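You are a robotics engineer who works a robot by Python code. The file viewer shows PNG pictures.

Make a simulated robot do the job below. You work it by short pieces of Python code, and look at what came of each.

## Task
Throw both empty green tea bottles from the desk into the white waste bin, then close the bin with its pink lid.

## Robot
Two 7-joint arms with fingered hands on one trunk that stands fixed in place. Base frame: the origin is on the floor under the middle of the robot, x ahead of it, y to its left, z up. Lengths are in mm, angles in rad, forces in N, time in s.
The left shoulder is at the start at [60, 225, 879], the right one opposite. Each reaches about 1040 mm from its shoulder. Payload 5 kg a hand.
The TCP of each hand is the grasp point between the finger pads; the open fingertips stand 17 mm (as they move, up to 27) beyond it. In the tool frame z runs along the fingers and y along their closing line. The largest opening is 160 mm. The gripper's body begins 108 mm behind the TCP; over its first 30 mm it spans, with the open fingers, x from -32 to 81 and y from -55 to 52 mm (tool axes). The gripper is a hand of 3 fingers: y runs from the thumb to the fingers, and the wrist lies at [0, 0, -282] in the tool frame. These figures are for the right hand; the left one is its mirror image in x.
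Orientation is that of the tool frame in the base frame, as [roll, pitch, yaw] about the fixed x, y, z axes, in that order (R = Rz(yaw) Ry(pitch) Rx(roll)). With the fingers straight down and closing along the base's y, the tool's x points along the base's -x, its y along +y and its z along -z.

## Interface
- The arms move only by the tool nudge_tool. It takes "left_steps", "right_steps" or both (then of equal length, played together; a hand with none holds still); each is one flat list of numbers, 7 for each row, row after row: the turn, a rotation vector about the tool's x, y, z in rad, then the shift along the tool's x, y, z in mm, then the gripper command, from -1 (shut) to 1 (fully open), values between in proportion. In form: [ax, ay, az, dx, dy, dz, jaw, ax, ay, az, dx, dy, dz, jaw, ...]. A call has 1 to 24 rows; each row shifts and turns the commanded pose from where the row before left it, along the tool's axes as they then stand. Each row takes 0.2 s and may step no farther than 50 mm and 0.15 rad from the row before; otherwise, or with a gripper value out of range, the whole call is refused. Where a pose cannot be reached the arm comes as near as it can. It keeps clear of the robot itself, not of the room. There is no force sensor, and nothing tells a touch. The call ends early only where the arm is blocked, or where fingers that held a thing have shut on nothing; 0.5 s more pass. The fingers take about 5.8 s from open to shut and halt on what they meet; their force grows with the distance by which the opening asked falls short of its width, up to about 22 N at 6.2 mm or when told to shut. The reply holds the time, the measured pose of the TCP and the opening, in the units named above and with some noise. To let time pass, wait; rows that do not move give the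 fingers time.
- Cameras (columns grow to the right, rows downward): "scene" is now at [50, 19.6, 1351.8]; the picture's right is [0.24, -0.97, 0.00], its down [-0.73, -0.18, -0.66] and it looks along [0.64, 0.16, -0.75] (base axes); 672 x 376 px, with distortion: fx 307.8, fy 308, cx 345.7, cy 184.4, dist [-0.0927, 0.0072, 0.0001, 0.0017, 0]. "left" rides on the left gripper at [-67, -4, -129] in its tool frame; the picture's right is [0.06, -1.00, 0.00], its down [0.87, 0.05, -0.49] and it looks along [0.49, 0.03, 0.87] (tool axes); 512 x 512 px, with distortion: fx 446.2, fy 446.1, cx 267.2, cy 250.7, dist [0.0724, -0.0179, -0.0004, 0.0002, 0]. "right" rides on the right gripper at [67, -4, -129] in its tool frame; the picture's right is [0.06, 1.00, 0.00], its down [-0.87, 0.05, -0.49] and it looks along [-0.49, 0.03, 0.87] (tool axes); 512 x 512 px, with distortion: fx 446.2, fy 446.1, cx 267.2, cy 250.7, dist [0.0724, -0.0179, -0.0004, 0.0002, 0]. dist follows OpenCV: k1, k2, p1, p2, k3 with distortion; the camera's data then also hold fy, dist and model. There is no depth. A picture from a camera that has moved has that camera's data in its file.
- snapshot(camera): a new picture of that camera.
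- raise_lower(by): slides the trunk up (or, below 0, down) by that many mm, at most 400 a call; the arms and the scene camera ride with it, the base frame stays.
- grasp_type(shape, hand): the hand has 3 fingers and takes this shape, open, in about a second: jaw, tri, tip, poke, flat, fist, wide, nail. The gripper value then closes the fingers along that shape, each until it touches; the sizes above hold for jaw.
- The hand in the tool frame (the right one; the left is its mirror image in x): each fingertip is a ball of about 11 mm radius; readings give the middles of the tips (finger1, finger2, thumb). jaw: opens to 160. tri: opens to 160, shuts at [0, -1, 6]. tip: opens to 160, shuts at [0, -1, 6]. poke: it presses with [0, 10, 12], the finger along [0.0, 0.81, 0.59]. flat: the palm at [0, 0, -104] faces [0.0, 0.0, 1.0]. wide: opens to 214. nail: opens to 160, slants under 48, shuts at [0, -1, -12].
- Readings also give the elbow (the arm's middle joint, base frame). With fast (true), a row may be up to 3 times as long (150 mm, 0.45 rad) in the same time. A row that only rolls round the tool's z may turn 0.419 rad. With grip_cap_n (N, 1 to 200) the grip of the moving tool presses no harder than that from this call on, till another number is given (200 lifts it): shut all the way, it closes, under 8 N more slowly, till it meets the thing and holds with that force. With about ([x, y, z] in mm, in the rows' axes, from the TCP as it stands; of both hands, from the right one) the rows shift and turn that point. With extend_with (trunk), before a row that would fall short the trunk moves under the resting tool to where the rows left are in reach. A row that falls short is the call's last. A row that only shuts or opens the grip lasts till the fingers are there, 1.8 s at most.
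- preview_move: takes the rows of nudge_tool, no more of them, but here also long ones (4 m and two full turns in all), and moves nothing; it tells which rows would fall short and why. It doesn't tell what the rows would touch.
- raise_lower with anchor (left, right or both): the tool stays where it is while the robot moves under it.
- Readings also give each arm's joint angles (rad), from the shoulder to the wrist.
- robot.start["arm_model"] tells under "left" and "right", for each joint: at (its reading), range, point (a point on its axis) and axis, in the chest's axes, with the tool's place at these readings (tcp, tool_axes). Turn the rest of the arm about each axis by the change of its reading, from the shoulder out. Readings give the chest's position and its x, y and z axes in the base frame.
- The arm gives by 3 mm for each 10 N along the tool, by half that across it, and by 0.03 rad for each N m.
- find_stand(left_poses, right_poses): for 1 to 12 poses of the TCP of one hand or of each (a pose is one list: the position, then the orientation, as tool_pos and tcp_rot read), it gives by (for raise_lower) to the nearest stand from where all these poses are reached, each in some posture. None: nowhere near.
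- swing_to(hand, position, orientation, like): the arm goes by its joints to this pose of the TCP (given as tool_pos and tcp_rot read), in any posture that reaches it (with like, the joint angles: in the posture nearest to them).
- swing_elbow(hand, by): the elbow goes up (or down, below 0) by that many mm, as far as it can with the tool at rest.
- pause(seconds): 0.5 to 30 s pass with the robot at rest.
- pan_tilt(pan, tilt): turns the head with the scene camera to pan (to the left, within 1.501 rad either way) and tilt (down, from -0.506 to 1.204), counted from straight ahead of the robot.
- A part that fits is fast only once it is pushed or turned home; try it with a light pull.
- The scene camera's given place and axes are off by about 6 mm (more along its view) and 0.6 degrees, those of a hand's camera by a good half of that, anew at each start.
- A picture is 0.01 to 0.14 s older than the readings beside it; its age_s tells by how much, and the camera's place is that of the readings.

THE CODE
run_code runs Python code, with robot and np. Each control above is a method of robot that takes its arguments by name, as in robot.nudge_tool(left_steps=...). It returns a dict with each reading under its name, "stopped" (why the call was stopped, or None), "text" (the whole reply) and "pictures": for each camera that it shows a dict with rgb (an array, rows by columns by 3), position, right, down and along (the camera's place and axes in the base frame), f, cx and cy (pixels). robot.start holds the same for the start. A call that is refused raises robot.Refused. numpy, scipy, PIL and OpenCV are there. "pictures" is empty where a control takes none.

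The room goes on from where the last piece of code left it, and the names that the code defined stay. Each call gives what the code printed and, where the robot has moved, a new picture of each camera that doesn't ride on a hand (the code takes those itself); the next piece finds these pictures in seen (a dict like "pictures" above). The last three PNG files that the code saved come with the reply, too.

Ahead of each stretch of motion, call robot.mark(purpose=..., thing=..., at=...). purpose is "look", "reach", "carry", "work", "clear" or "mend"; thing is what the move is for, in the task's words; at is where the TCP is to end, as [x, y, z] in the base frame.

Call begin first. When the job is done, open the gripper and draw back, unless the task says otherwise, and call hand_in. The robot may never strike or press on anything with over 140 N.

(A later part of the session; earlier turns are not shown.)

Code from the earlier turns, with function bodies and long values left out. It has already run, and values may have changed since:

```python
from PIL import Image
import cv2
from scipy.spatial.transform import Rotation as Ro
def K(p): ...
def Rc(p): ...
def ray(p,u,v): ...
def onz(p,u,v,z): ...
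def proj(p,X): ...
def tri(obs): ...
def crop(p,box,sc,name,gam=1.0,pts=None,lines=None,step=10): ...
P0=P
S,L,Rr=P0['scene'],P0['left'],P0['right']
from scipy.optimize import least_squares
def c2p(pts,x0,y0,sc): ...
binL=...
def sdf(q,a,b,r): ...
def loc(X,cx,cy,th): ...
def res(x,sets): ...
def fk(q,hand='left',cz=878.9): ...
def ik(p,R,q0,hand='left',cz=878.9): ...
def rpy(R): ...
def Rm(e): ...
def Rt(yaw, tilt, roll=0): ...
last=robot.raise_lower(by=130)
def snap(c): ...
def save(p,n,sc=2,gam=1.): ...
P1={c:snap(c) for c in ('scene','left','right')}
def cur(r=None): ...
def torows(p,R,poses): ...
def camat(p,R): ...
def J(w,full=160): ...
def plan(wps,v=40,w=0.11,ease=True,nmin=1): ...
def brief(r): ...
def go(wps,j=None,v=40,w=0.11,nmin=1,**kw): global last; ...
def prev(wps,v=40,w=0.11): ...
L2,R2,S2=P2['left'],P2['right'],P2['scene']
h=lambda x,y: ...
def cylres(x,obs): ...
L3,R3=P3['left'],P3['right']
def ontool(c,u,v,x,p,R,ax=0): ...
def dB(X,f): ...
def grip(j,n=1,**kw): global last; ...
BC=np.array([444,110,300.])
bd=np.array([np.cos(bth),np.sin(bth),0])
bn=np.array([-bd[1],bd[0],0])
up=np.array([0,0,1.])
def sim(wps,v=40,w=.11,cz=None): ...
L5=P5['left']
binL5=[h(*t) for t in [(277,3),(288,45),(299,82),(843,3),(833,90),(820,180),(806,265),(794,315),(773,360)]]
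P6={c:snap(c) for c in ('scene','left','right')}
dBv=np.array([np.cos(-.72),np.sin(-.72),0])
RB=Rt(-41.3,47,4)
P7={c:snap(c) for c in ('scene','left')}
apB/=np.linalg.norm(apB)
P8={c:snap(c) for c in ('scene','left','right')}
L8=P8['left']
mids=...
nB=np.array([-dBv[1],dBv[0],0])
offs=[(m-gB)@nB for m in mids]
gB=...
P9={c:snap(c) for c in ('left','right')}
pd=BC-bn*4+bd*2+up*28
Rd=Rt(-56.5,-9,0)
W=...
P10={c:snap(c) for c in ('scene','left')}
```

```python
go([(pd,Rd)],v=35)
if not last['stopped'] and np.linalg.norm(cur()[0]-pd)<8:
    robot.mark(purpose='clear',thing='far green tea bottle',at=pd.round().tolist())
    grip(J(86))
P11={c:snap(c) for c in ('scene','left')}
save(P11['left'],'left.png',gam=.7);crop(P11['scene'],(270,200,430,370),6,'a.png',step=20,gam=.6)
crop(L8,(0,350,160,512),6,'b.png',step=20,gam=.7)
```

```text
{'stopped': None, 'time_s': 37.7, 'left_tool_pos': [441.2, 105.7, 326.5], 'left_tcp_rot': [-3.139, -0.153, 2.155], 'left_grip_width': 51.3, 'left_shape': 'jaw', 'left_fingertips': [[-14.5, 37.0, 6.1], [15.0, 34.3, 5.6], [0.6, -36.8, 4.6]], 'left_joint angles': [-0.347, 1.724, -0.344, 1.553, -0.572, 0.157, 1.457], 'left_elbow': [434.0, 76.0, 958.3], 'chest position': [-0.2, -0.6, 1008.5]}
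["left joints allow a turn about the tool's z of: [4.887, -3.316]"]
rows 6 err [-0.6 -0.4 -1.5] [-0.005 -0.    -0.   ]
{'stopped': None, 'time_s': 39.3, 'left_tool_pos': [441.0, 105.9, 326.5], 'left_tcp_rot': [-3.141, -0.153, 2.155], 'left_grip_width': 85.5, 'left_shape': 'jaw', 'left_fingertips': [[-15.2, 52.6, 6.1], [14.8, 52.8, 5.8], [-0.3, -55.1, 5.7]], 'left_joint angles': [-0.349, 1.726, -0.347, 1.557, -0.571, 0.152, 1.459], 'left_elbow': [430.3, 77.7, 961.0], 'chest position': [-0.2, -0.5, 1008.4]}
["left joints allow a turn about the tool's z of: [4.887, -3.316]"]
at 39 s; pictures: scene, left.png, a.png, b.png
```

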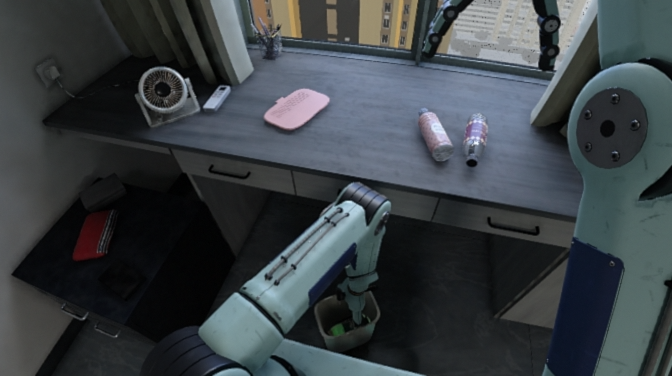

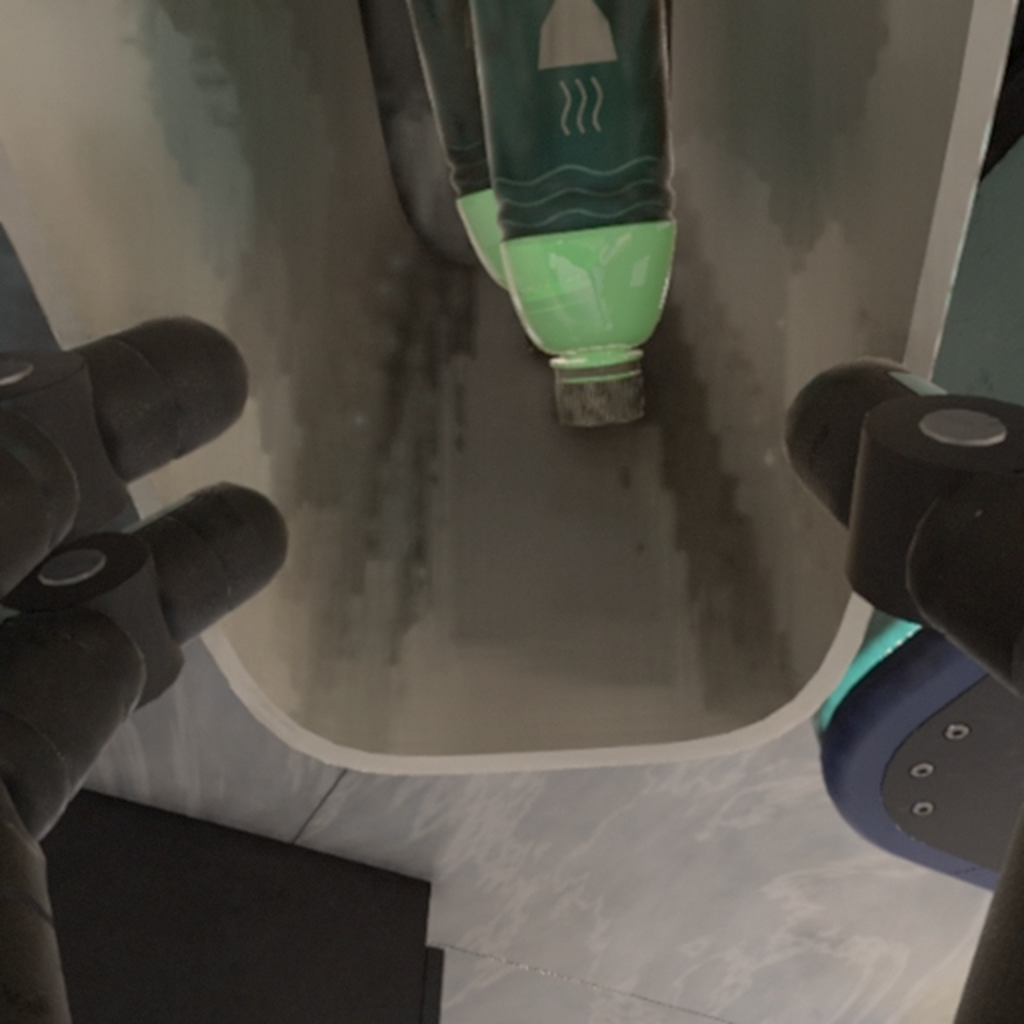

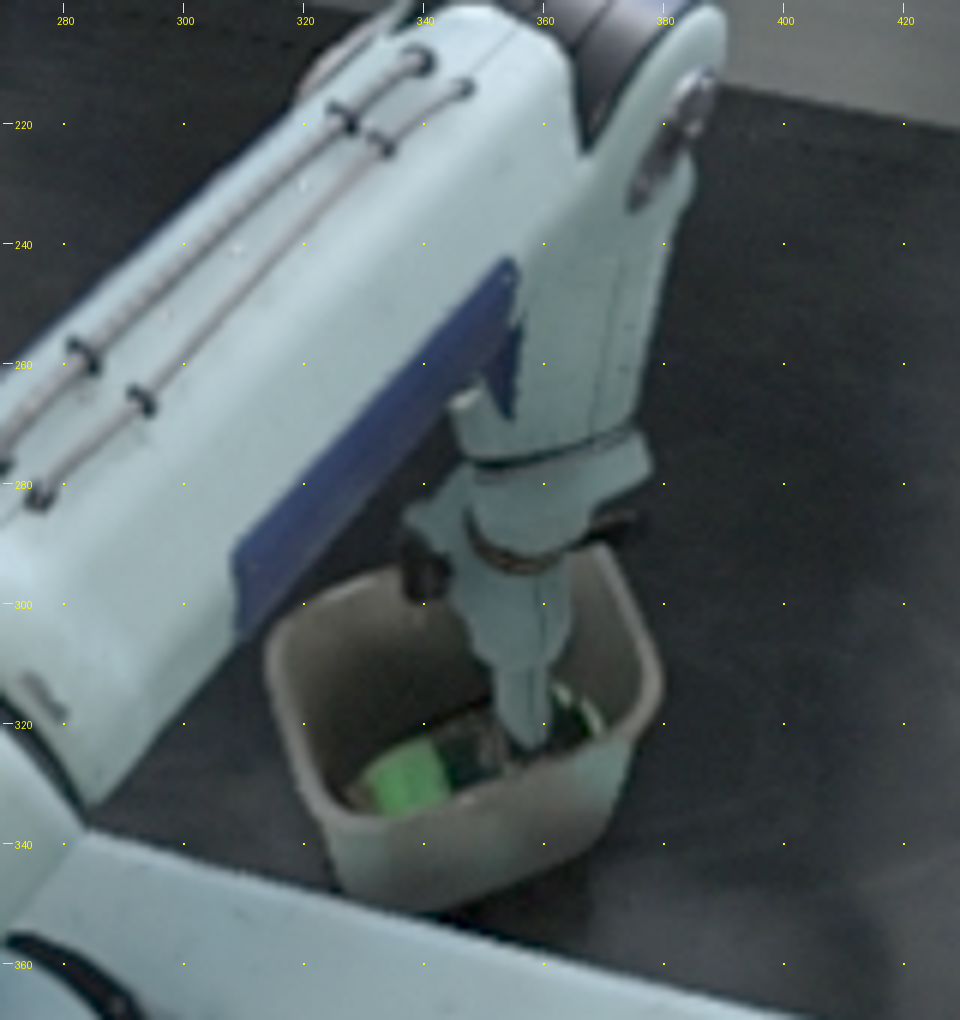

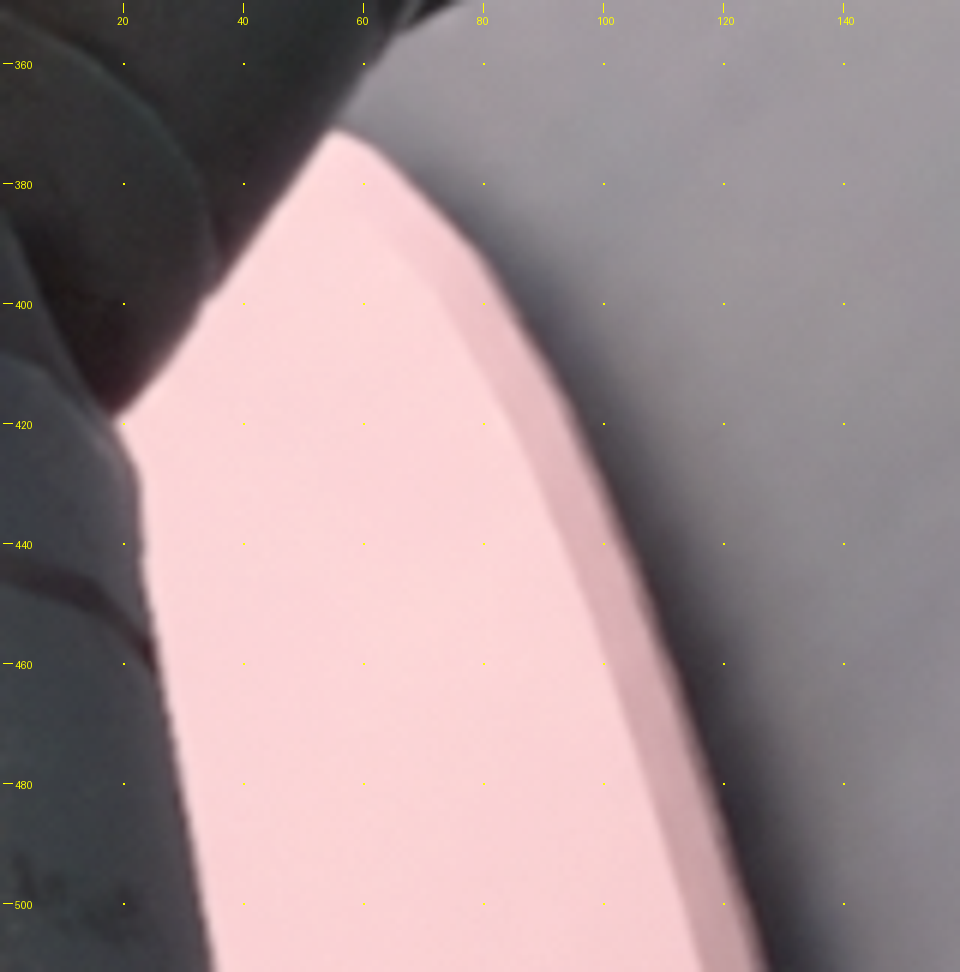

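```python
from scipy.ndimage import map_coordinates, gaussian_filter
L6,L7,L10,L11=P6['left'],P7['left'],P10['left'],P11['left']
o7=[h(*t) for t in [(358,170),(362,110),(375,72),(400,42),(440,23),(500,15),(570,12),(640,10),(690,16),(725,40),(750,80),(762,140),(763,250),(760,370),(753,490),(745,545),(727,582),(700,606),(660,619),(570,624),(480,623),(440,613),(410,585),(392,545),(380,470),(370,360),(362,260)]]
i7=[h(*t) for t in [(500,46),(570,42),(640,39),(685,47),(720,75),(738,120),(745,200),(745,300),(741,400),(735,500),(720,555),(690,588),(640,601),(560,603),(480,602),(440,588),(415,552)]]
o6=[h(*t) for t in [(18,3),(100,155),(185,303),(300,488),(340,543),(385,576),(440,592),(520,592),(650,588),(750,580),(830,568)]]
o11=[h(*t) for t in [(3,228),(55,345),(205,645),(240,700),(290,746),(345,768),(420,774),(550,769),(680,762),(760,745),(815,716),(860,645),(936,370),(975,195),(1018,3)]]
i11=[h(*t) for t in [(220,632),(260,692),(310,732),(365,752),(450,756),(560,750),(680,741),(750,724),(800,692),(845,615),(904,358),(940,175),(973,3)]]
o10=[h(*t) for t in [(231,3),(265,150),(305,305),(768,3),(758,150),(747,300)]]
f=least_squares(res,[444,110,300,-1,120,78,45],args=([(L7,o7),(L6,o6),(L11,o11),(L10,o10),(L5,binL5)],));print(f.x.round(3),f.fun.round(1))
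fbin=f.x
g=least_squares(lambda x:res([*fbin[:4],*x],[(L7,i7),(L11,i11)]),[110,70,40]);print('inner',g.x,g.fun.round(1))
# lid
t8=c2p([(400,255),(450,325),(510,425),(560,535),(610,675),(660,830),(703,965)],0,350,6)
b8=c2p([(378,150),(475,250),(570,405),(630,555),(690,730),(766,965)],0,350,6)
t2=c2p([(708,3),(770,115),(820,245),(833,330),(822,410),(795,470),(740,530),(600,645),(450,755),(330,835),(250,875),(190,890)],150,340,6)+[h(*t) for t in [(152,532),(220,473),(288,421),(300,948),(265,888),(227,820),(186,742),(160,690),(135,630)]]+c2p([(560,205),(680,378),(790,535)],60,190,4)
b2=c2p([(732,3),(795,112),(848,245),(863,330),(855,410),(825,478),(770,545),(620,665),(470,775),(350,858),(260,905)],150,340,6)+c2p([(572,200),(690,368),(797,520)],60,190,4)
def lres(x):
    return np.r_[res(x[:7],[(L8,t8),(L2,t2)]),res([x[0],x[1],x[7],*x[3:7]],[(L8,b8),(L2,b2)])]
g=least_squares(lres,[884,394,868,-.345,114,74,45,860]);print('lid',g.x.round(3),g.fun.round(1))
flid=g.x
print(loc(np.array([onz(L2,*h(*t),flid[2]) for t in [(200,829),(167,762),(186,742),(223,813),(231,545),(161,605),(414,859),(334,921)]]),flid[0],flid[1],flid[3]).round(1))
```

```text
[445.08  106.462 299.945  -0.969 117.455  77.022  46.154] [-2.2 -2.2 -0.7 -0.  -0.5  0.2  0.2 -0.2  1.   0.9  0.1  0.   1.8  2.2
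  0.7 -0.   1.1  1.4  0.1  0.7 -0.3  0.6 -1.2 -3.  -1.4 -0.8 -0.8  0.7
  1.7  2.2  0.8 -0.8  0.6  1.  -2.2  0.1 -1.4  1.5  1.7  2.3 -0.  -1.1
  0.8  1.1 -0.6  0.2  0.2  0.1 -0.3 -3.8 -1.2 -1.7 -2.3 -0.6  0.3 -0.2
  0.6  0.7  0.3  0.9  0.8  0.4  0.2  0.9  0.9  0.2 -1.4 -1.5]
inner [108.74684441  70.35772523  40.84050796] [-1.  -0.7 -0.7  0.3  0.6 -0.7  1.1  2.2  1.7  0.1  0.1  1.1 -0.3 -0.2
 -0.9 -0.3 -3.2  2.1  0.5  1.4  1.6  1.   1.1  0.2 -0.1 -1.3 -2.2 -0.7
 -1.2 -1.8]
lid [ 8.82245e+02  3.93150e+02  8.71566e+02 -3.41000e-01  1.11498e+02
  7.17820e+01  4.16010e+01  8.62015e+02] [-0.6 -1.4 -1.4 -0.4  0.3  0.8  1.2  0.2 -1.3 -1.9 -0.9 -0.7 -1.  -2.3
 -1.7 -1.8 -2.6 -2.2 -1.2 -1.  -0.3  0.8 -0.5 -0.3  0.9  1.1  0.5 -1.9
 -0.9 -0.2  0.7  2.6  0.1 -1.2 -0.4  0.3  1.   0.7 -0.5 -0.4  1.1  2.
  1.8  1.4  2.   2.   1.8  3.8 -0.3  0.6  1.4]
[[-16.5  85.3]
 [ 16.4  84.9]
 [ 18.3  72.9]
 [-17.1  72.8]
 [ 79.3   9.8]
 [ 77.5  52.7]
 [-79.7   9.7]
 [-80.4  51.7]]
at 39 s; pictures: none, as the robot has not moved
```

```python
def lres2(x):
    e=x[8]
    return np.r_[res(x[:7],[(L8,t8),(L2,t2[:12]+t2[-3:])]),res([x[0],x[1],x[7],x[3],x[4]+e,x[5]+e,x[6]+e],[(L8,b8),(L2,b2)]),res(x[:7],[(L2,t2[12:-3])])]
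g=least_squares(lres2,[884,394,868,-.345,114,74,45,860,2]);print('lid',g.x.round(3),g.fun.round(1))
print(L2['position'],L8['position'],loc(np.array([L2['position'],L8['position']]),882,393,-.341))
fr=[snap('scene') for _ in range(12)]
Sav=dict(fr[0]);Sav['rgb']=np.mean([f['rgb'] for f in fr],0).astype(np.uint8)
crop(Sav,(255,80,340,140),14,'a.png',gam=.6)
crop(S,(250,48,335,105),14,'b.png',gam=.6)
a=L2['rgb'][195:260,110:220,1].astype(float);a=np.clip((a-120)*2.2,0,255).astype(np.uint8);Image.fromarray(a).resize((1100,650),Image.BICUBIC).save('c.png')
```

```text
lid [ 8.83062e+02  3.93276e+02  8.71101e+02 -3.43000e-01  1.10546e+02
  7.16600e+01  4.11110e+01  8.69288e+02  3.30100e+00] [-0.4 -1.3 -1.2 -0.3  0.5  1.   1.4  0.7 -0.7 -0.9  0.3  0.8  0.5 -0.7
 -0.1 -0.  -0.8 -0.7  0.  -0.6  0.2  1.1  1.  -0.5 -0.9  0.   0.7  1.4
 -0.3 -1.4 -0.9  0.6  1.3  0.8 -0.1  0.1  0.1 -0.3  0.1 -1.5 -0.5  0.4
 -0.6  0.2  1.2 -0.2 -0.4  0.9  1.2  0.7 -1.8]
[ 736.3  278.9 1225.8] [ 865.9  218.1 1076.5] [[ -99.15227055 -156.25660704]
 [  43.31877763 -170.21369952]]
at 39 s; pictures: a.png, b.png, c.png
```

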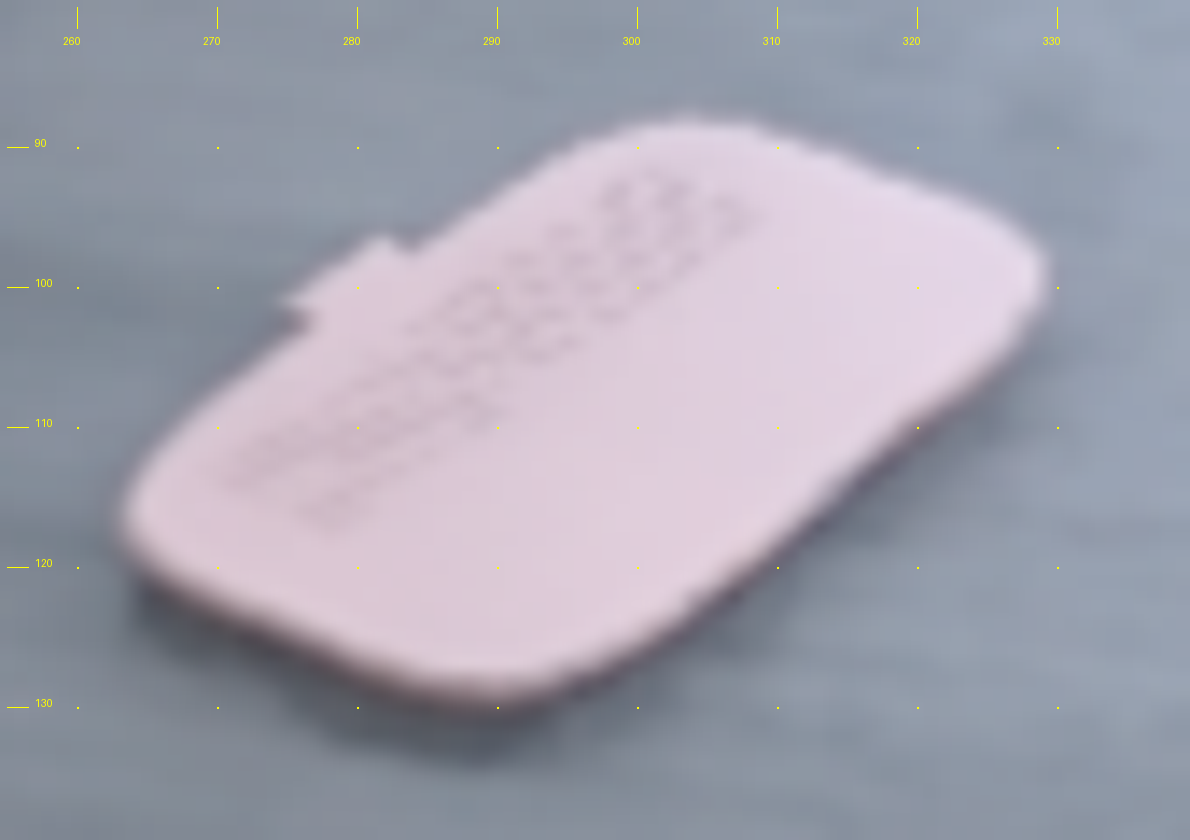

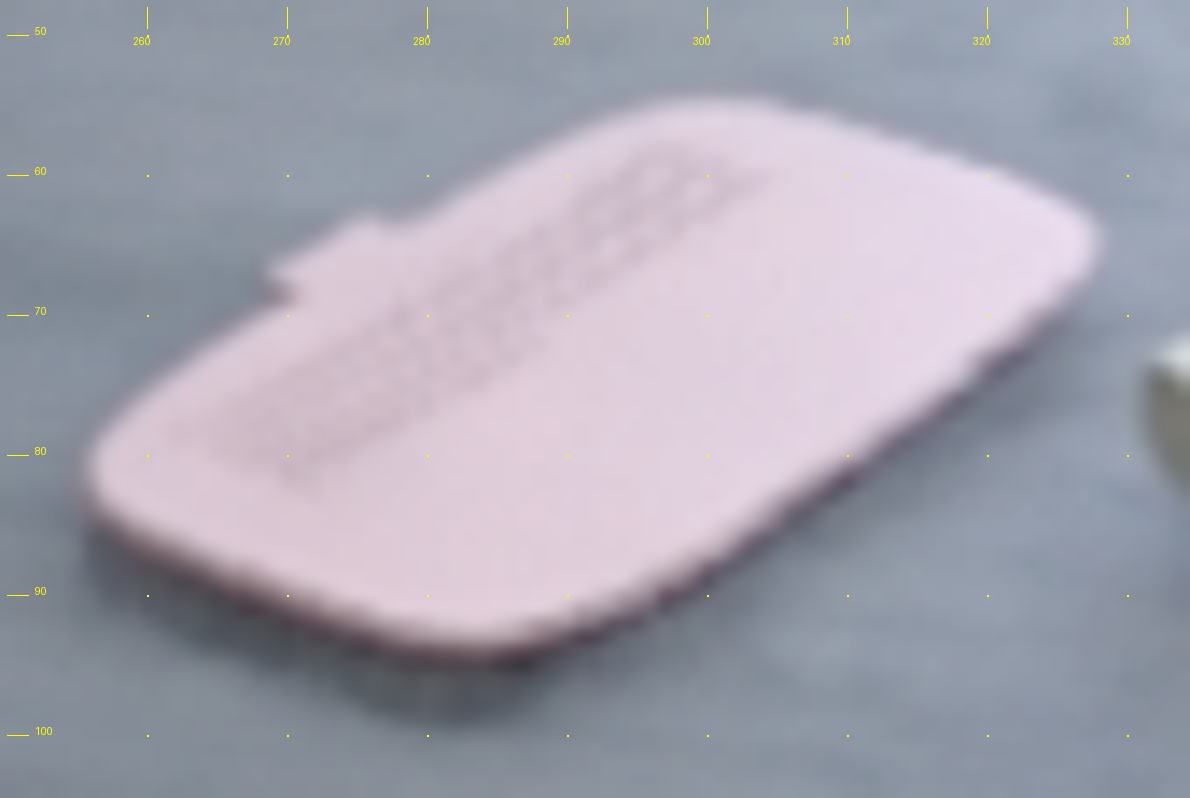

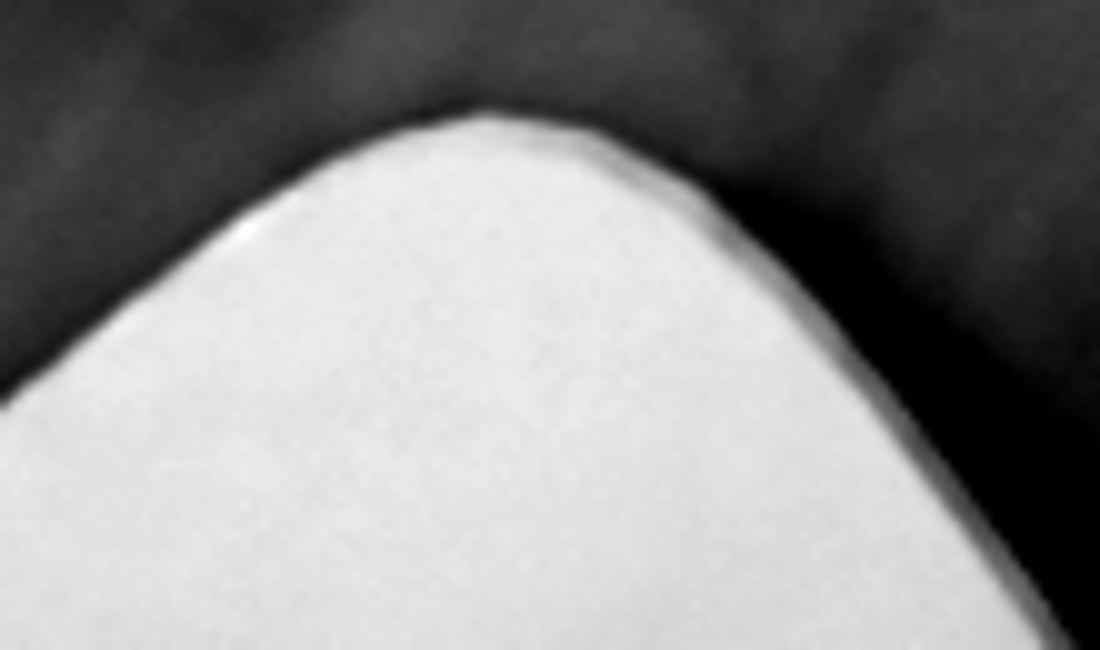

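```python
robot.mark(purpose='reach',thing='pink lid',at=[883,393,868])
go([([450,118,480],Rt(-53,20,0))],j=1.0,v=40,w=.125)
P12={c:snap(c) for c in ('left',)};save(P12['left'],'a.png',gam=.7)
W=[([470,220,780],Rt(-40,36,0)),([545,340,925],Rt(-26,48,0)),([680,410,955],Rt(-19.6,52,0))]
prev(W,v=44)
go(W,v=44)
P13={c:snap(c) for c in ('left','scene')};save(P13['left'],'left.png',gam=.8)
```

```text
{'stopped': None, 'time_s': 41.0, 'left_tool_pos': [449.0, 119.5, 479.3], 'left_tcp_rot': [3.139, 0.348, 2.213], 'left_grip_width': 159.9, 'left_shape': 'jaw', 'left_fingertips': [[-15.0, 91.4, 5.9], [15.0, 90.5, 6.6], [0.5, -91.6, 4.5]], 'left_joint angles': [-0.304, 1.36, -0.469, 2.166, -0.398, -0.754, 1.571], 'left_elbow': [446.6, 146.0, 1089.3], 'chest position': [0.2, -0.4, 1009.8]}
["left joints allow a turn about the tool's z of: [5.76, -4.014]"]
rows 6 err [-1.   1.5 -0.7] [ 0.002 -0.001 -0.003]
17 every row is in reach
left fingertips at the last pose, as now bent (base frame): [[724.0, 491.0, 962.0], [707.0, 497.0, 938.0], [653.0, 322.0, 951.0]]
{'stopped': None, 'time_s': 44.9, 'left_tool_pos': [681.2, 410.1, 953.3], 'left_tcp_rot': [3.14, 0.906, 2.797], 'left_grip_width': 159.9, 'left_shape': 'jaw', 'left_fingertips': [[-14.8, 91.8, 6.8], [15.0, 90.5, 6.6], [0.5, -91.6, 4.5]], 'left_joint angles': [-0.056, 0.337, -0.627, 1.908, -1.613, -0.679, 2.852], 'left_elbow': [222.2, 364.3, 1349.5], 'chest position': [-0.2, 0.8, 1008.4]}
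["left joints allow a turn about the tool's z of: [5.76, -0.175]"]
rows 17 err [ 1.2  0.1 -1.7] [ 0.001  0.001 -0.001]
at 45 s; pictures: scene, a.png, left.png
```

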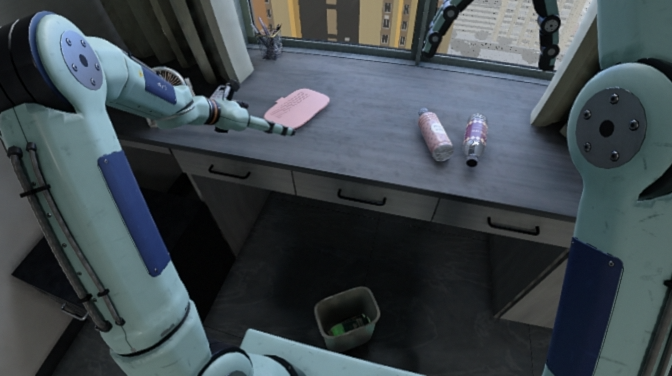

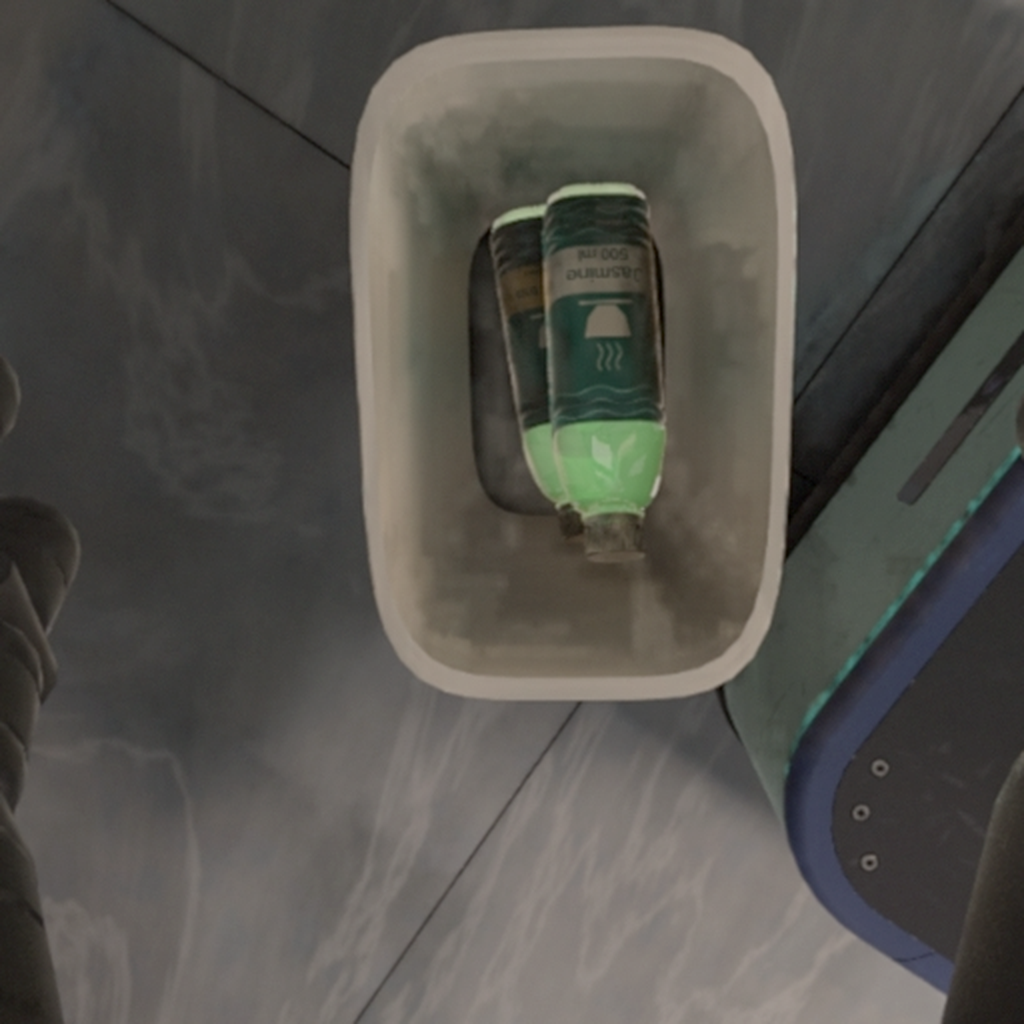

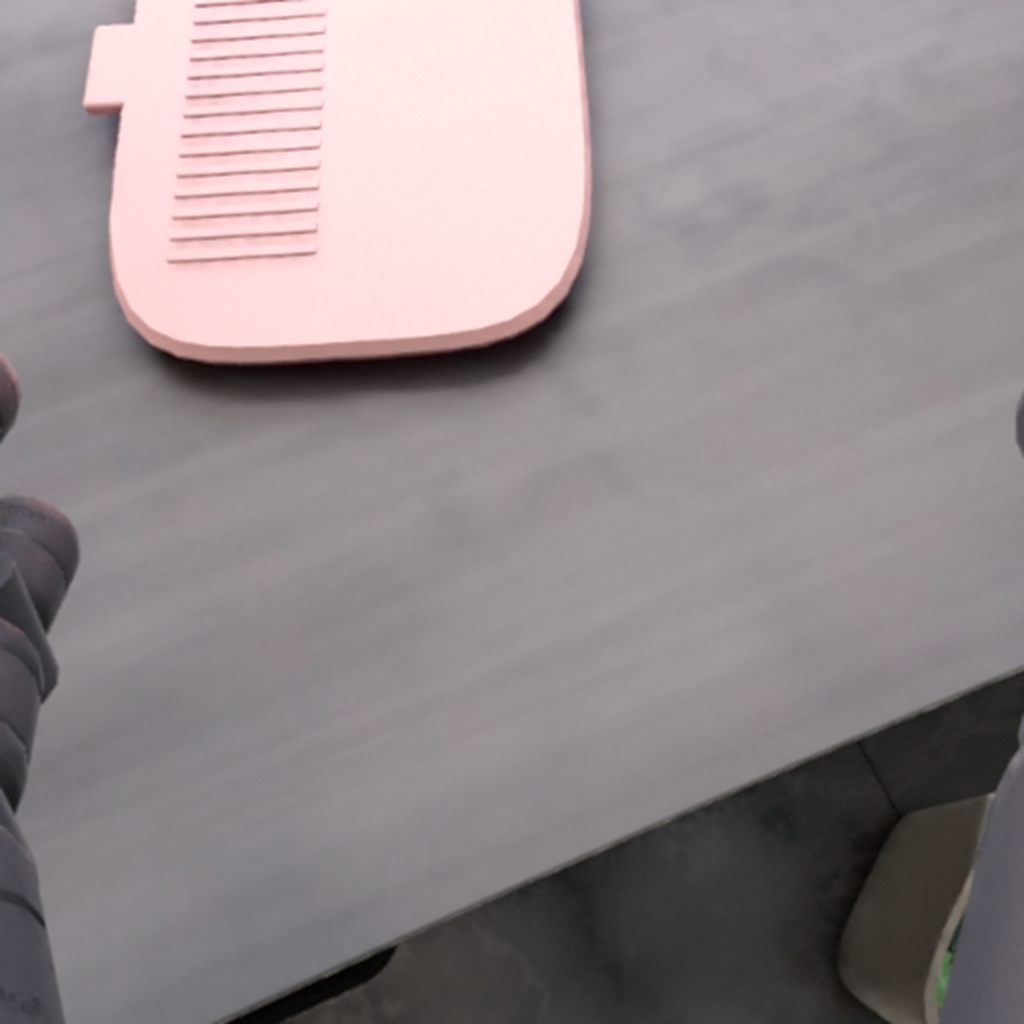

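```python
L13=P13['left'];L12=P12['left']
print('tab near',tri([(L2,*h(200,828)),(L13,*h(83,104))]),'tab far',tri([(L2,*h(167,762)),(L13,*h(96,27))]))
print('rib',tri([(L2,*h(414,859)),(L13,*h(316,253))]),tri([(L2,*h(334,921)),(L13,*h(168,262))]))
t13=[h(*t) for t in [(575,3),(583,120),(584,200),(572,265),(545,300),(500,322),(440,334),(330,342),(230,347),(180,342),(145,325),(122,292)]]
b13=[h(*t) for t in [(581,3),(589,120),(591,200),(581,275),(553,313),(505,339),(440,351),(330,359),(230,363),(180,358),(148,343)]]
def lres3(x):
    e=x[8]
    return np.r_[res(x[:7],[(L8,t8),(L2,t2),(L13,t13)]),res([x[0],x[1],x[7],x[3],x[4]+e,x[5]+e,x[6]+e],[(L8,b8),(L2,b2),(L13,b13)])]
g=least_squares(lres3,[884,394,868,-.345,114,74,45,860,2]);print('lid',g.x.round(3),g.fun.round(1))
for z in (845,850,855): print(z,[onz(L13,*h(*t),z).round(1) for t in [(230,1016),(620,843),(1015,667)]],[onz(L2,*h(*t),z).round(1) for t in [(1003,930),(950,1020)]])
fr=[snap('left') for _ in range(6)]
Lav=dict(fr[0]);Lav['rgb']=np.mean([f['rgb'] for f in fr],0).astype(np.uint8)
crop(Lav,(30,0,320,220),4,'a.png',gam=.55,step=20)
```

```text
tab near (array([900. , 485.2, 863.3]), [1.6, 1.6]) tab far (array([931.2, 473.7, 863.9]), [1.7, 1.7])
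rib (array([812.3, 432.8, 864.8]), [1.0, 1.0]) (array([826.3, 474.2, 864.8]), [1.8, 1.8])
lid [ 8.85782e+02  3.96484e+02  8.64238e+02 -3.37000e-01  1.12452e+02
  7.26900e+01  4.14390e+01  8.61074e+02  3.16000e+00] [-1.5 -2.1 -1.6 -0.3  0.4  0.9  1.3  1.7  0.2 -0.3  0.8  1.1  0.7 -0.7
 -0.2 -0.3 -1.2 -1.3 -0.6 -0.1  0.9  2.1 -0.6 -0.6  0.5  0.5 -0.1 -2.7
  1.   1.5  2.2  0.8  0.3 -1.4 -1.3 -0.5 -1.4 -0.7 -0.2 -0.4  0.9  1.6
  0.7 -0.3 -1.7 -1.5 -0.4  0.3  0.9  0.6 -0.6 -0.4  1.   1.6  1.1  0.1
  0.2  0.1 -0.5  0.  -0.   0.7  1.3 -0.1 -0.7 -2.2 -1.5 -0.3 -0.5 -0.1
  0.3 -0.1  1.3  1.7]
845 [array([626.8, 515. , 845. ]), array([626. , 415.6, 845. ]), array([627.6, 303.5, 845. ])] [array([624.5, 317.5, 845. ]), array([622.9, 354.6, 845. ])]
850 [array([626.7, 513.1, 850. ]), array([626. , 415.8, 850. ]), array([627.5, 306.1, 850. ])] [array([625.9, 317. , 850. ]), array([624.4, 353.6, 850. ])]
855 [array([626.6, 511.3, 855. ]), array([625.9, 416.1, 855. ]), array([627.4, 308.7, 855. ])] [array([627.4, 316.5, 855. ]), array([625.9, 352.6, 855. ])]
at 45 s; pictures: a.png
```

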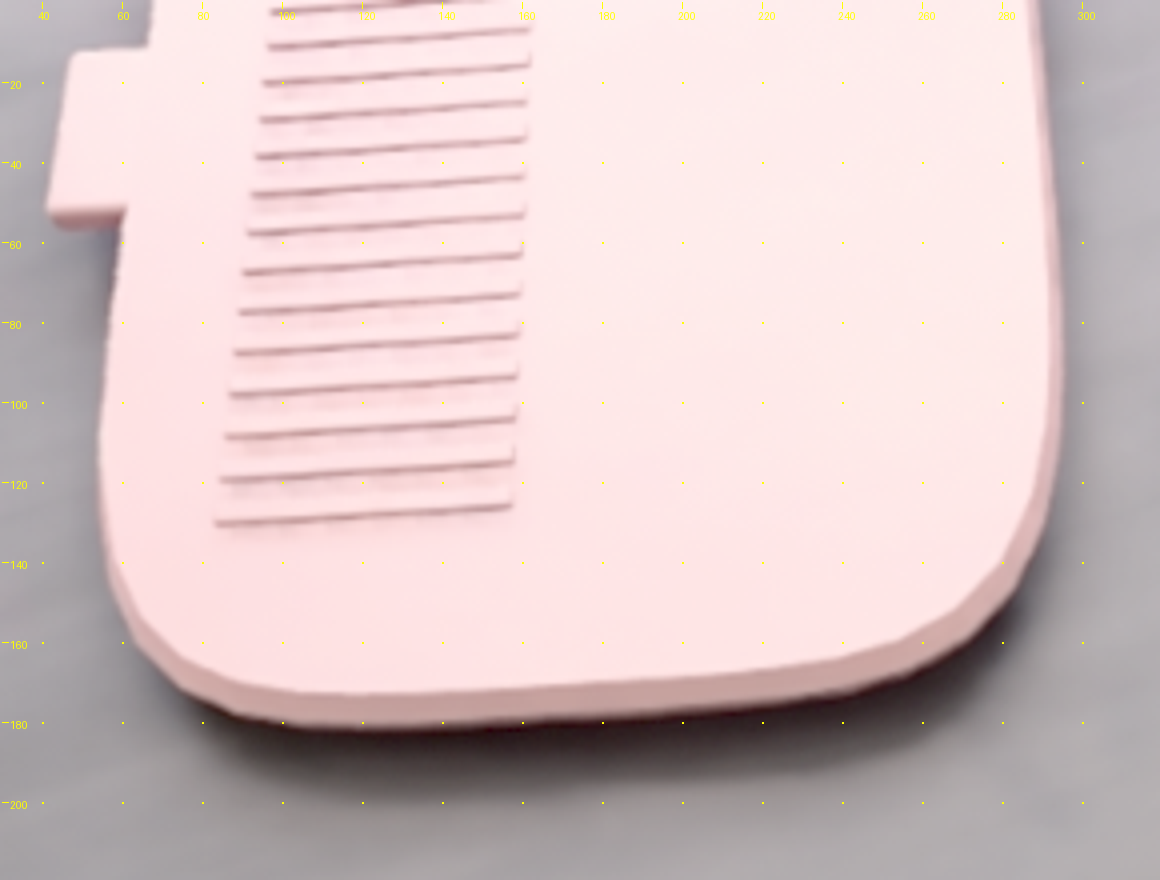

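```python
def edgepts(p,c0,rad,angs,span=9):
    # strongest colour edge along radial lines
    im=gaussian_filter(p['rgb'].astype(float),(0.7,0.7,0));out=[]
    for a in np.radians(angs):
        rr=np.arange(rad-span,rad+span,.25);u=c0[0]+rr*np.cos(a);v=c0[1]+rr*np.sin(a)
        val=np.array([map_coordinates(im[...,k],[v,u],order=1,mode='nearest') for k in range(3)])
        gr=np.linalg.norm(np.gradient(val,axis=1),axis=0);gr=gaussian_filter(gr,2);i=gr.argmax();out.append((u[i],v[i]))
    return out
tipobs=[]
def toolpose(c):
    # tool pose that belongs to a picture, from its nominal camera pose
    Rct=Rc(camat(np.zeros(3),np.eye(3)));R=Ro.from_matrix(Rc(c).T@Rct).as_matrix();return c['position']-R@np.array([-67,-4,-129.]),R
sets=[(L3,[[-14.9,51.5,5.5],[15.1,51.8,6.2],[0.1,-55,5.5]],[(187,384,72),(233,541,62),(853,432,71)]),
(L8,[[-14.9,53,5.8],[15.6,52.9,7.4],[0.3,-54.8,4.8]],[(178,385,73),(229,541,61),(854,432,71)]),
(L2,[[-15.3,77.7,6.2],[14.4,78.9,6.1],[-0.4,-78.6,4.8]],[(25,395,73),(88,552,62),(1010,422,74)])]
ims=[]
for c,tips,cs in sets:
    allp=[]
    for k,(t,(x,y,r)) in enumerate(zip(tips,cs)):
        angs=np.arange(-90,41,13) if k<2 else np.arange(150,271,12)
        e=edgepts(c,h(x,y),r/2,angs,5);allp+=e
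        tipobs.append((np.array(t),e))
    crop(c,(0,140,512,320),2,'t.png',pts=allp,step=50);ims.append(np.array(Image.open('t.png')))
Image.fromarray(np.vstack(ims)).save('a.png')
Cn=camat(np.zeros(3),np.eye(3))
def corr(c,x):
    p,R=toolpose(c);d=dict(c);d['position']=c['position']+R@x[:3];Q=R@Ro.from_rotvec(x[3:6]).as_matrix()@R.T
    for k in('right','down','along'): d[k]=Q@c[k]
    return d
def tipres(x):
    c=corr(Cn,x);out=[]
    for t,e in tipobs:
        for u,v in e:
            o,d=ray(c,u,v);out.append(np.linalg.norm(np.cross(t-o,d))-x[6])
    return np.array(out)
f=least_squares(lambda x:np.r_[tipres(x),x[:3]/3,x[3:6]/.005],[0,0,0,0,0,0,11],loss='soft_l1',f_scale=.5);print(f.x.round(4),f.fun.std())
print(toolpose(P0['left'])[0],toolpose(L13)[0])
```

```text
[ 1.97480e+00 -3.37370e+00  1.17560e+00 -6.00000e-04  5.00000e-04
  3.30000e-03  1.09428e+01] 0.5297513142472622
[ 502.17346363  448.81623511 1132.36945776] [680.81444463 410.55538004 952.62512438]
at 45 s; pictures: t.png, a.png
```

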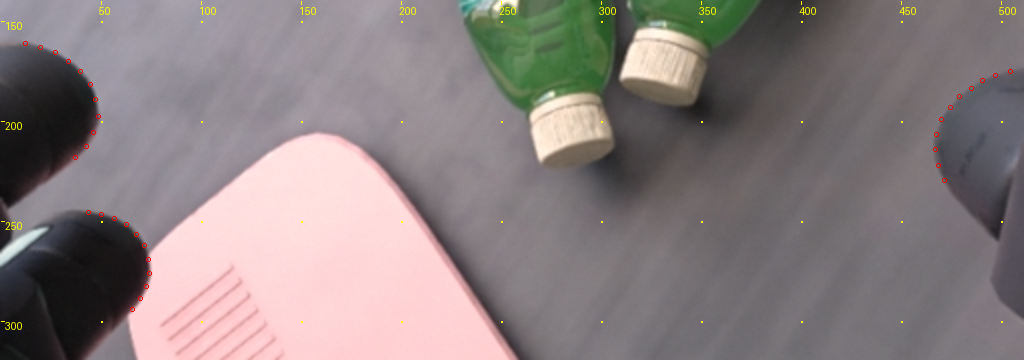

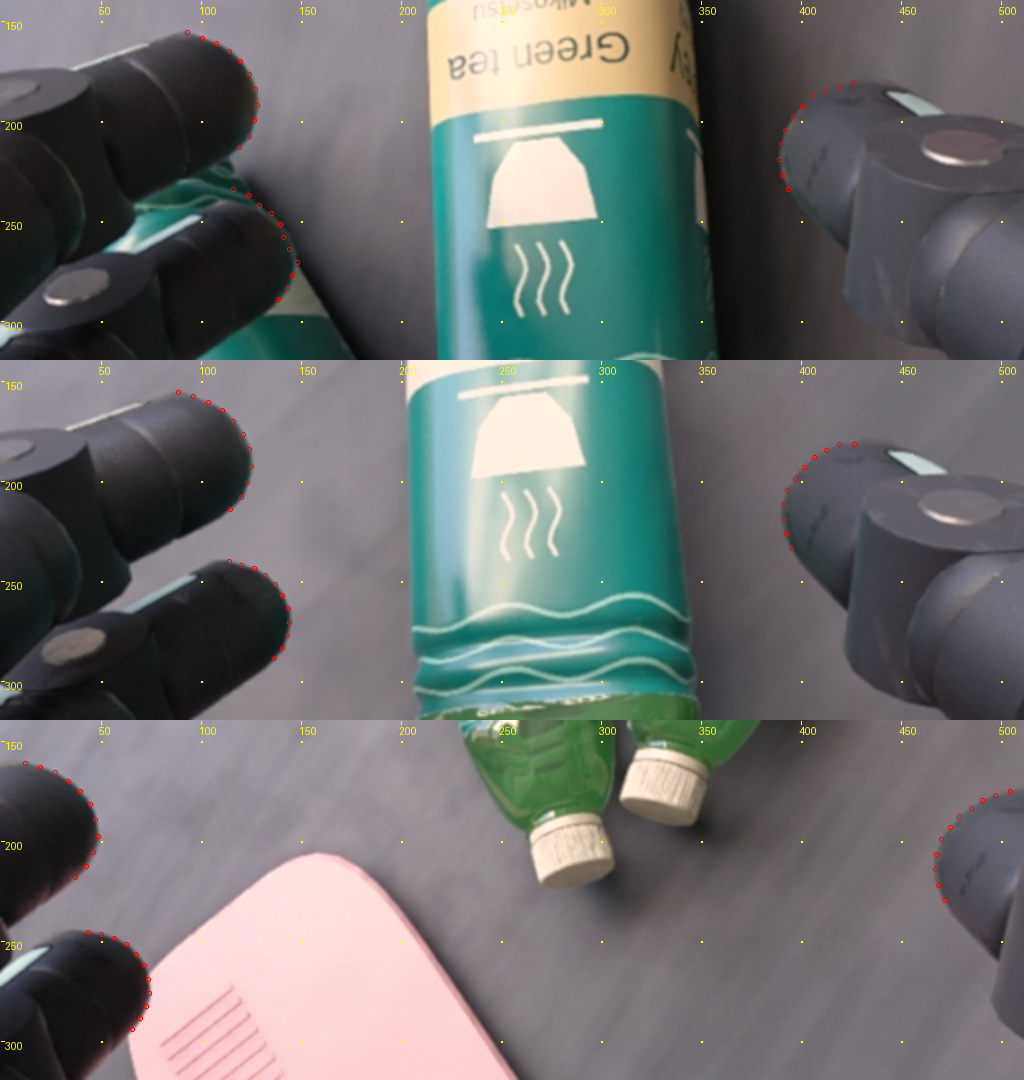

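```python
offs=[];rots=[];ps=[];cp=[]
for _ in range(20):
    r=robot.snapshot(camera='left');c=r['pictures']['left']
    if 'left_tool_pos' not in r: break
    p,R=cur(r);offs.append(R.T@(c['position']-p));rots.append(R.T@Rc(c).T);ps.append(p);cp.append(c['position'])
print(list(r.keys()))
if offs: print(np.mean(offs,0),np.std(offs,0),np.std(ps,0),np.std(cp,0),np.mean(rots,0).T.round(4),Rc(Cn).round(4))
```

```text
['stopped', 'text', 'taken', 'pictures']
at 45 s; pictures: none, as the robot has not moved
```

```python
rd=[(P0['left'],[503.2,448.3,1131.7],[3.141,-.001,3.141]),(P1['left'],[502.6,448,1262.9],[3.141,-.001,3.141]),(L2,[784.2,274.6,1089.1],[2.849,.673,2.044]),(L3,[861.5,104.7,947.8],[2.88,.648,1.701]),(L5,[456.7,113.1,468],[-3.138,-.213,2.151]),(L6,[464.1,114.4,333.7],[3.14,-.522,2.156]),(L7,[447.3,116.8,520.1],[3.138,.281,2.198]),(L8,[911.3,196.4,940.2],[3.042,.814,2.345]),(L10,[441.9,105.7,478.1],[-3.137,-.092,2.156]),(L11,[441,105.9,326.5],[-3.141,-.153,2.155]),(L12,[449,119.5,479.3],[3.139,.348,2.213]),(L13,[681.2,410.1,953.3],[3.14,.906,2.797])]
offs=[Rm(e).T@(c['position']-p) for c,p,e in rd];rots=Ro.from_matrix([Rm(e).T@Rc(c).T for c,p,e in rd])
OFF=np.mean(offs,0);RTC=rots.mean().as_matrix();print(OFF,np.std(offs,0),RTC.T.round(4),(rots*rots.mean().inv()).as_rotvec().std(0))
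print(np.std([f['position'] for f in fr],0))
def camat(p,R):
    c=dict(P0['left']);c['position']=p+R@OFF
    for i,k in enumerate(('right','down','along')): c[k]=R@RTC[:,i]
    return c
def toolpose(c):
    R=Ro.from_matrix(Rc(c).T@RTC.T).as_matrix();return c['position']-R@OFF,R
Cn=camat(np.zeros(3),np.eye(3))
# superellipse outlines
def sed(q,a,b,n):
    F=((np.abs(q[:,0])/a)**n+(np.abs(q[:,1])/b)**n)**(1/n)
    gx=(np.abs(q[:,0])/a/F)**(n-1)/a;gy=(np.abs(q[:,1])/b/F)**(n-1)/b
    return (F-1)/np.hypot(gx,gy)
def rays(p,pts):
    x=cv2.undistortPoints(np.array(pts,float)[:,None],K(p),np.array(p['dist'],float))[:,0]
    return np.c_[x,np.ones(len(x))]@Rc(p)
def onzs(p,pts,z):
    d=rays(p,pts);o=p['position'];return o+d*((z-o[2])/d[:,2])[:,None]
def sres(x,sets):
    cx,cy,z,th,a,b,n=x
    return sed(loc(np.vstack([onzs(p,pts,z) for p,pts in sets]),cx,cy,th),a,b,n)
o12=[h(*t) for t in [(349,200),(356,130),(372,88),(400,57),(445,36),(520,29),(600,26),(680,27),(725,38),(760,63),(785,110),(796,190),(796,300),(792,450),(785,560),(773,620),(752,662),(720,688),(670,698),(570,700),(480,698),(435,688),(402,660),(380,615),(368,540),(359,420),(352,300)]]
i12=[h(*t) for t in [(520,61),(600,58),(670,58),(715,68),(748,95),(768,145),(777,230),(777,330),(772,450),(764,555),(752,615),(728,652),(690,671),(600,677),(490,676),(445,665),(415,638),(398,595)]]
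def joint(x,sep=False):
    c=lambda p:corr(p,x[:6]);l=x[7:16];b=x[16:23];e=l[8]
    r1=tipres(x[:7])
    r2=np.r_[sres(l[:7],[(c(L8),t8),(c(L2),t2),(c(L13),t13)]),sres([l[0],l[1],l[7],l[3],l[4]+e,l[5]+e,l[6]],[(c(L8),b8),(c(L2),b2),(c(L13),b13)])]
    r3=sres(b,[(c(L7),o7),(c(L6),o6),(c(L11),o11),(c(L10),o10),(c(L5),binL5),(c(L12),o12)])
    r4=.35*sres(b,[(c(L),binL)])
    r5=np.concatenate([(onz(c(L2),*h(*a),l[2])-onz(c(L13),*h(*bb),l[2]))[:2] for a,bb in [((200,828),(83,104)),((167,762),(96,27)),((414,859),(316,253)),((334,921),(168,262))]])
    if sep: return r1,r2,r3,r4,r5
    return np.r_[r1*.7,r2,r3,r4,r5,x[:3]/6,x[3:6]/.01]
x0=[2,-3,1,0,0,0,11, 886,396,864,-.337,113,74,5,860,3, 445,107,300,-.97,118,78,5]
F=least_squares(joint,x0,loss='soft_l1',f_scale=.7);X=F.x
np.set_printoptions(suppress=True,linewidth=160)
print('cam',X[:7].round(4));print('lid',X[7:16].round(3));print('bin',X[16:].round(3));print([round(float(np.sqrt((r**2).mean())),2) for r in joint(X,True)])
CX=X[:6].copy();cc=lambda p:corr(p,CX)
g=least_squares(lambda x:sres([*X[16:20],*x],[(cc(L7),i7),(cc(L11),i11),(cc(L12),i12)]),[110,70,5]);print('inner',g.x,g.fun.std())
for nm,c,o in (('7',L7,o7),('12',L12,o12)):
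    g=least_squares(lambda x:sres([x[0],x[1],X[18],*x[2:]],[(cc(c),o)]),[445,107,-.97,118,78,5]);print(nm,g.x.round(3),g.fun.std())
print(loc(onzs(cc(L13),[h(83,104),h(96,27),h(124,104),h(135,23)],X[9]),X[7],X[8],X[10]).round(1))
for z in (845,850,855): print(z,[onz(cc(L13),*h(*t),z)[0].round(1) for t in [(230,1016),(620,843),(1015,667)]],[onz(cc(L2),*h(*t),z)[0].round(1) for t in [(1003,930),(950,1020)]])
print('cupA',tri([(cc(L2),*h(737,48)),(cc(L3),*h(540,466))]),'cupB',tri([(cc(L2),*h(487,146)),(cc(L3),*h(160,742)),(cc(L8),*h(527,356))]),'capB',tri([(cc(L2),*h(572,410)),(cc(L8),*h(582,930))]))
```

```text
[ -66.71536832   -4.69552716 -128.36365392] [0.73982165 1.14867684 0.9511637 ] [[ 6.160e-02 -9.981e-01 -4.000e-04]
 [ 8.693e-01  5.390e-02 -4.913e-01]
 [ 4.904e-01  2.990e-02  8.710e-01]] [0.0013073  0.00144541 0.00129033]
[0. 0. 0.]
cam [ 0.7415 -3.3744 -0.5757 -0.0036  0.0032  0.0066 10.6318]
lid [883.725 396.413 865.514  -0.339 112.932  73.938   4.596 861.473   2.675]
bin [442.072 107.515 300.374  -0.974 117.957  77.923   4.493]
[0.55, 0.51, 0.7, 0.7, 0.73]
inner [108.8301901   71.16861351   4.5782996 ] 0.7799501799404528
7 [441.682 106.9    -0.972 117.824  77.636   4.468] 0.23669406279723368
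12 [441.872 107.692  -0.97  118.216  78.043   4.464] 0.2504510602261454
[[-16.9  87.7]
 [ 16.8  87.6]
 [-17.9  74.3]
 [ 17.6  74.5]]
845 [np.float64(624.8), np.float64(623.9), np.float64(625.3)] [np.float64(622.9), np.float64(621.3)]
850 [np.float64(624.7), np.float64(623.8), np.float64(625.2)] [np.float64(624.3), np.float64(622.8)]
855 [np.float64(624.6), np.float64(623.8), np.float64(625.1)] [np.float64(625.8), np.float64(624.2)]
cupA (array([869.8,  98.9, 905.1]), [0.4, 0.4]) cupB (array([937.6, 174.6, 908.5]), [1.1, 0.4, 1.0]) capB (array([852.7, 245.1, 886.1]), [0.2, 0.2])
at 45 s; pictures: none, as the robot has not moved
```

```python
LC=np.array([883.7,396.4,865.]);lth=-.339;ld=np.array([np.cos(lth),np.sin(lth),0]);ln=np.array([-ld[1],ld[0],0]);ly=np.degrees(lth)
Rl=Rt(ly,32,0);pl=LC+ln*6+up*45-ld*12
prev([(pl,Rl)]);sim([(pl,Rl)])
qn=np.array(last['left_joint angles'])
for seed in ([0.3,1.0,0.3,0.6,-0.7,1.2,0.7],[0.1,1.0,-0.3,0.6,-1.3,1.2,0.9]):
    qt,e=ik(pl,Rl,np.array(seed),cz=1009);print(qt.round(2),e)
    for s in np.linspace(0,1,9):
        p,R,pts=fk(qn+(qt-qn)*s,cz=1009);print('  ',p.round(),R[:,2].round(2),min((p+R@[0,y,0])[2] for y in(-130,130)).round())
```

```text
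6 left hand would fall short: row 2, 3, 4, 5, 6 (row 2: joint 7 at its end (1 is at the shoulder); short by 27.0 mm and 0.052 rad; another posture of the arm reaches the last pose; with extend_with the robot looks for a place from which the rows are in reach)
left fingertips at the last pose, as now bent (base frame): [[920.0, 486.0, 911.0], [896.0, 494.0, 895.0], [846.0, 318.0, 905.0]]
[699. 410. 951.] [-0.08  0.38 -0.65  1.84 -1.68 -0.68  2.96] 0.0 elb [ 241.  356. 1345.] wr [ 496.  482. 1132.]
[738. 409. 942.] [-0.21  0.53 -0.82  1.75 -1.57 -0.74  2.98] 18.1 elb [ 286.  321. 1329.] wr [ 533.  471. 1122.]
[777. 408. 932.] [-0.18  0.6  -0.77  1.67 -1.57 -0.69  2.98] 40.5 elb [ 311.  315. 1311.] wr [ 564.  459. 1108.]
[816. 407. 924.] [-0.16  0.68 -0.74  1.59 -1.57 -0.64  2.98] 64.3 elb [ 334.  308. 1292.] wr [ 594.  448. 1094.]
[855. 406. 914.] [-0.15  0.75 -0.72  1.51 -1.57 -0.59  2.98] 89.4 elb [ 356.  302. 1272.] wr [ 621.  437. 1079.]
[874. 406. 910.] [-0.14  0.79 -0.71  1.47 -1.57 -0.57  2.98] 102.5 elb [ 365.  299. 1262.] wr [ 634.  432. 1071.]
[ 0.38  0.92  0.35  0.8  -0.64  1.07  0.75] 0.004847607515455166
   [681. 409. 954.] [ 0.74 -0.27 -0.62] 954.0
   [753. 443. 975.] [ 0.82 -0.1  -0.57] 948.0
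   [808. 469. 990.] [ 0.85  0.04 -0.53] 945.0
   [847. 489. 994.] [ 0.84  0.16 -0.53] 938.0
   [870. 499. 985.] [ 0.79  0.24 -0.57] 926.0
   [881. 496. 965.] [ 0.72  0.25 -0.65] 909.0
   [884. 479. 940.] [ 0.64  0.19 -0.74] 895.0
   [881. 447. 918.] [ 0.56  0.04 -0.82] 892.0
   [874. 406. 910.] [ 0.5  -0.18 -0.85] 910.0
[ 0.38  0.92  0.36  0.8  -0.66  1.08  0.76] 0.0072128715221976974
   [681. 409. 954.] [ 0.74 -0.27 -0.62] 954.0
   [753. 442. 974.] [ 0.82 -0.11 -0.57] 948.0
   [809. 468. 989.] [ 0.85  0.04 -0.53] 945.0
   [847. 487. 994.] [ 0.84  0.16 -0.53] 938.0
   [871. 496. 985.] [ 0.79  0.23 -0.57] 926.0
   [882. 494. 965.] [ 0.72  0.25 -0.65] 909.0
   [884. 477. 940.] [ 0.64  0.19 -0.74] 895.0
   [881. 447. 918.] [ 0.57  0.04 -0.82] 893.0
   [874. 406. 910.] [ 0.5  -0.18 -0.85] 910.0
at 45 s; pictures: scene
```

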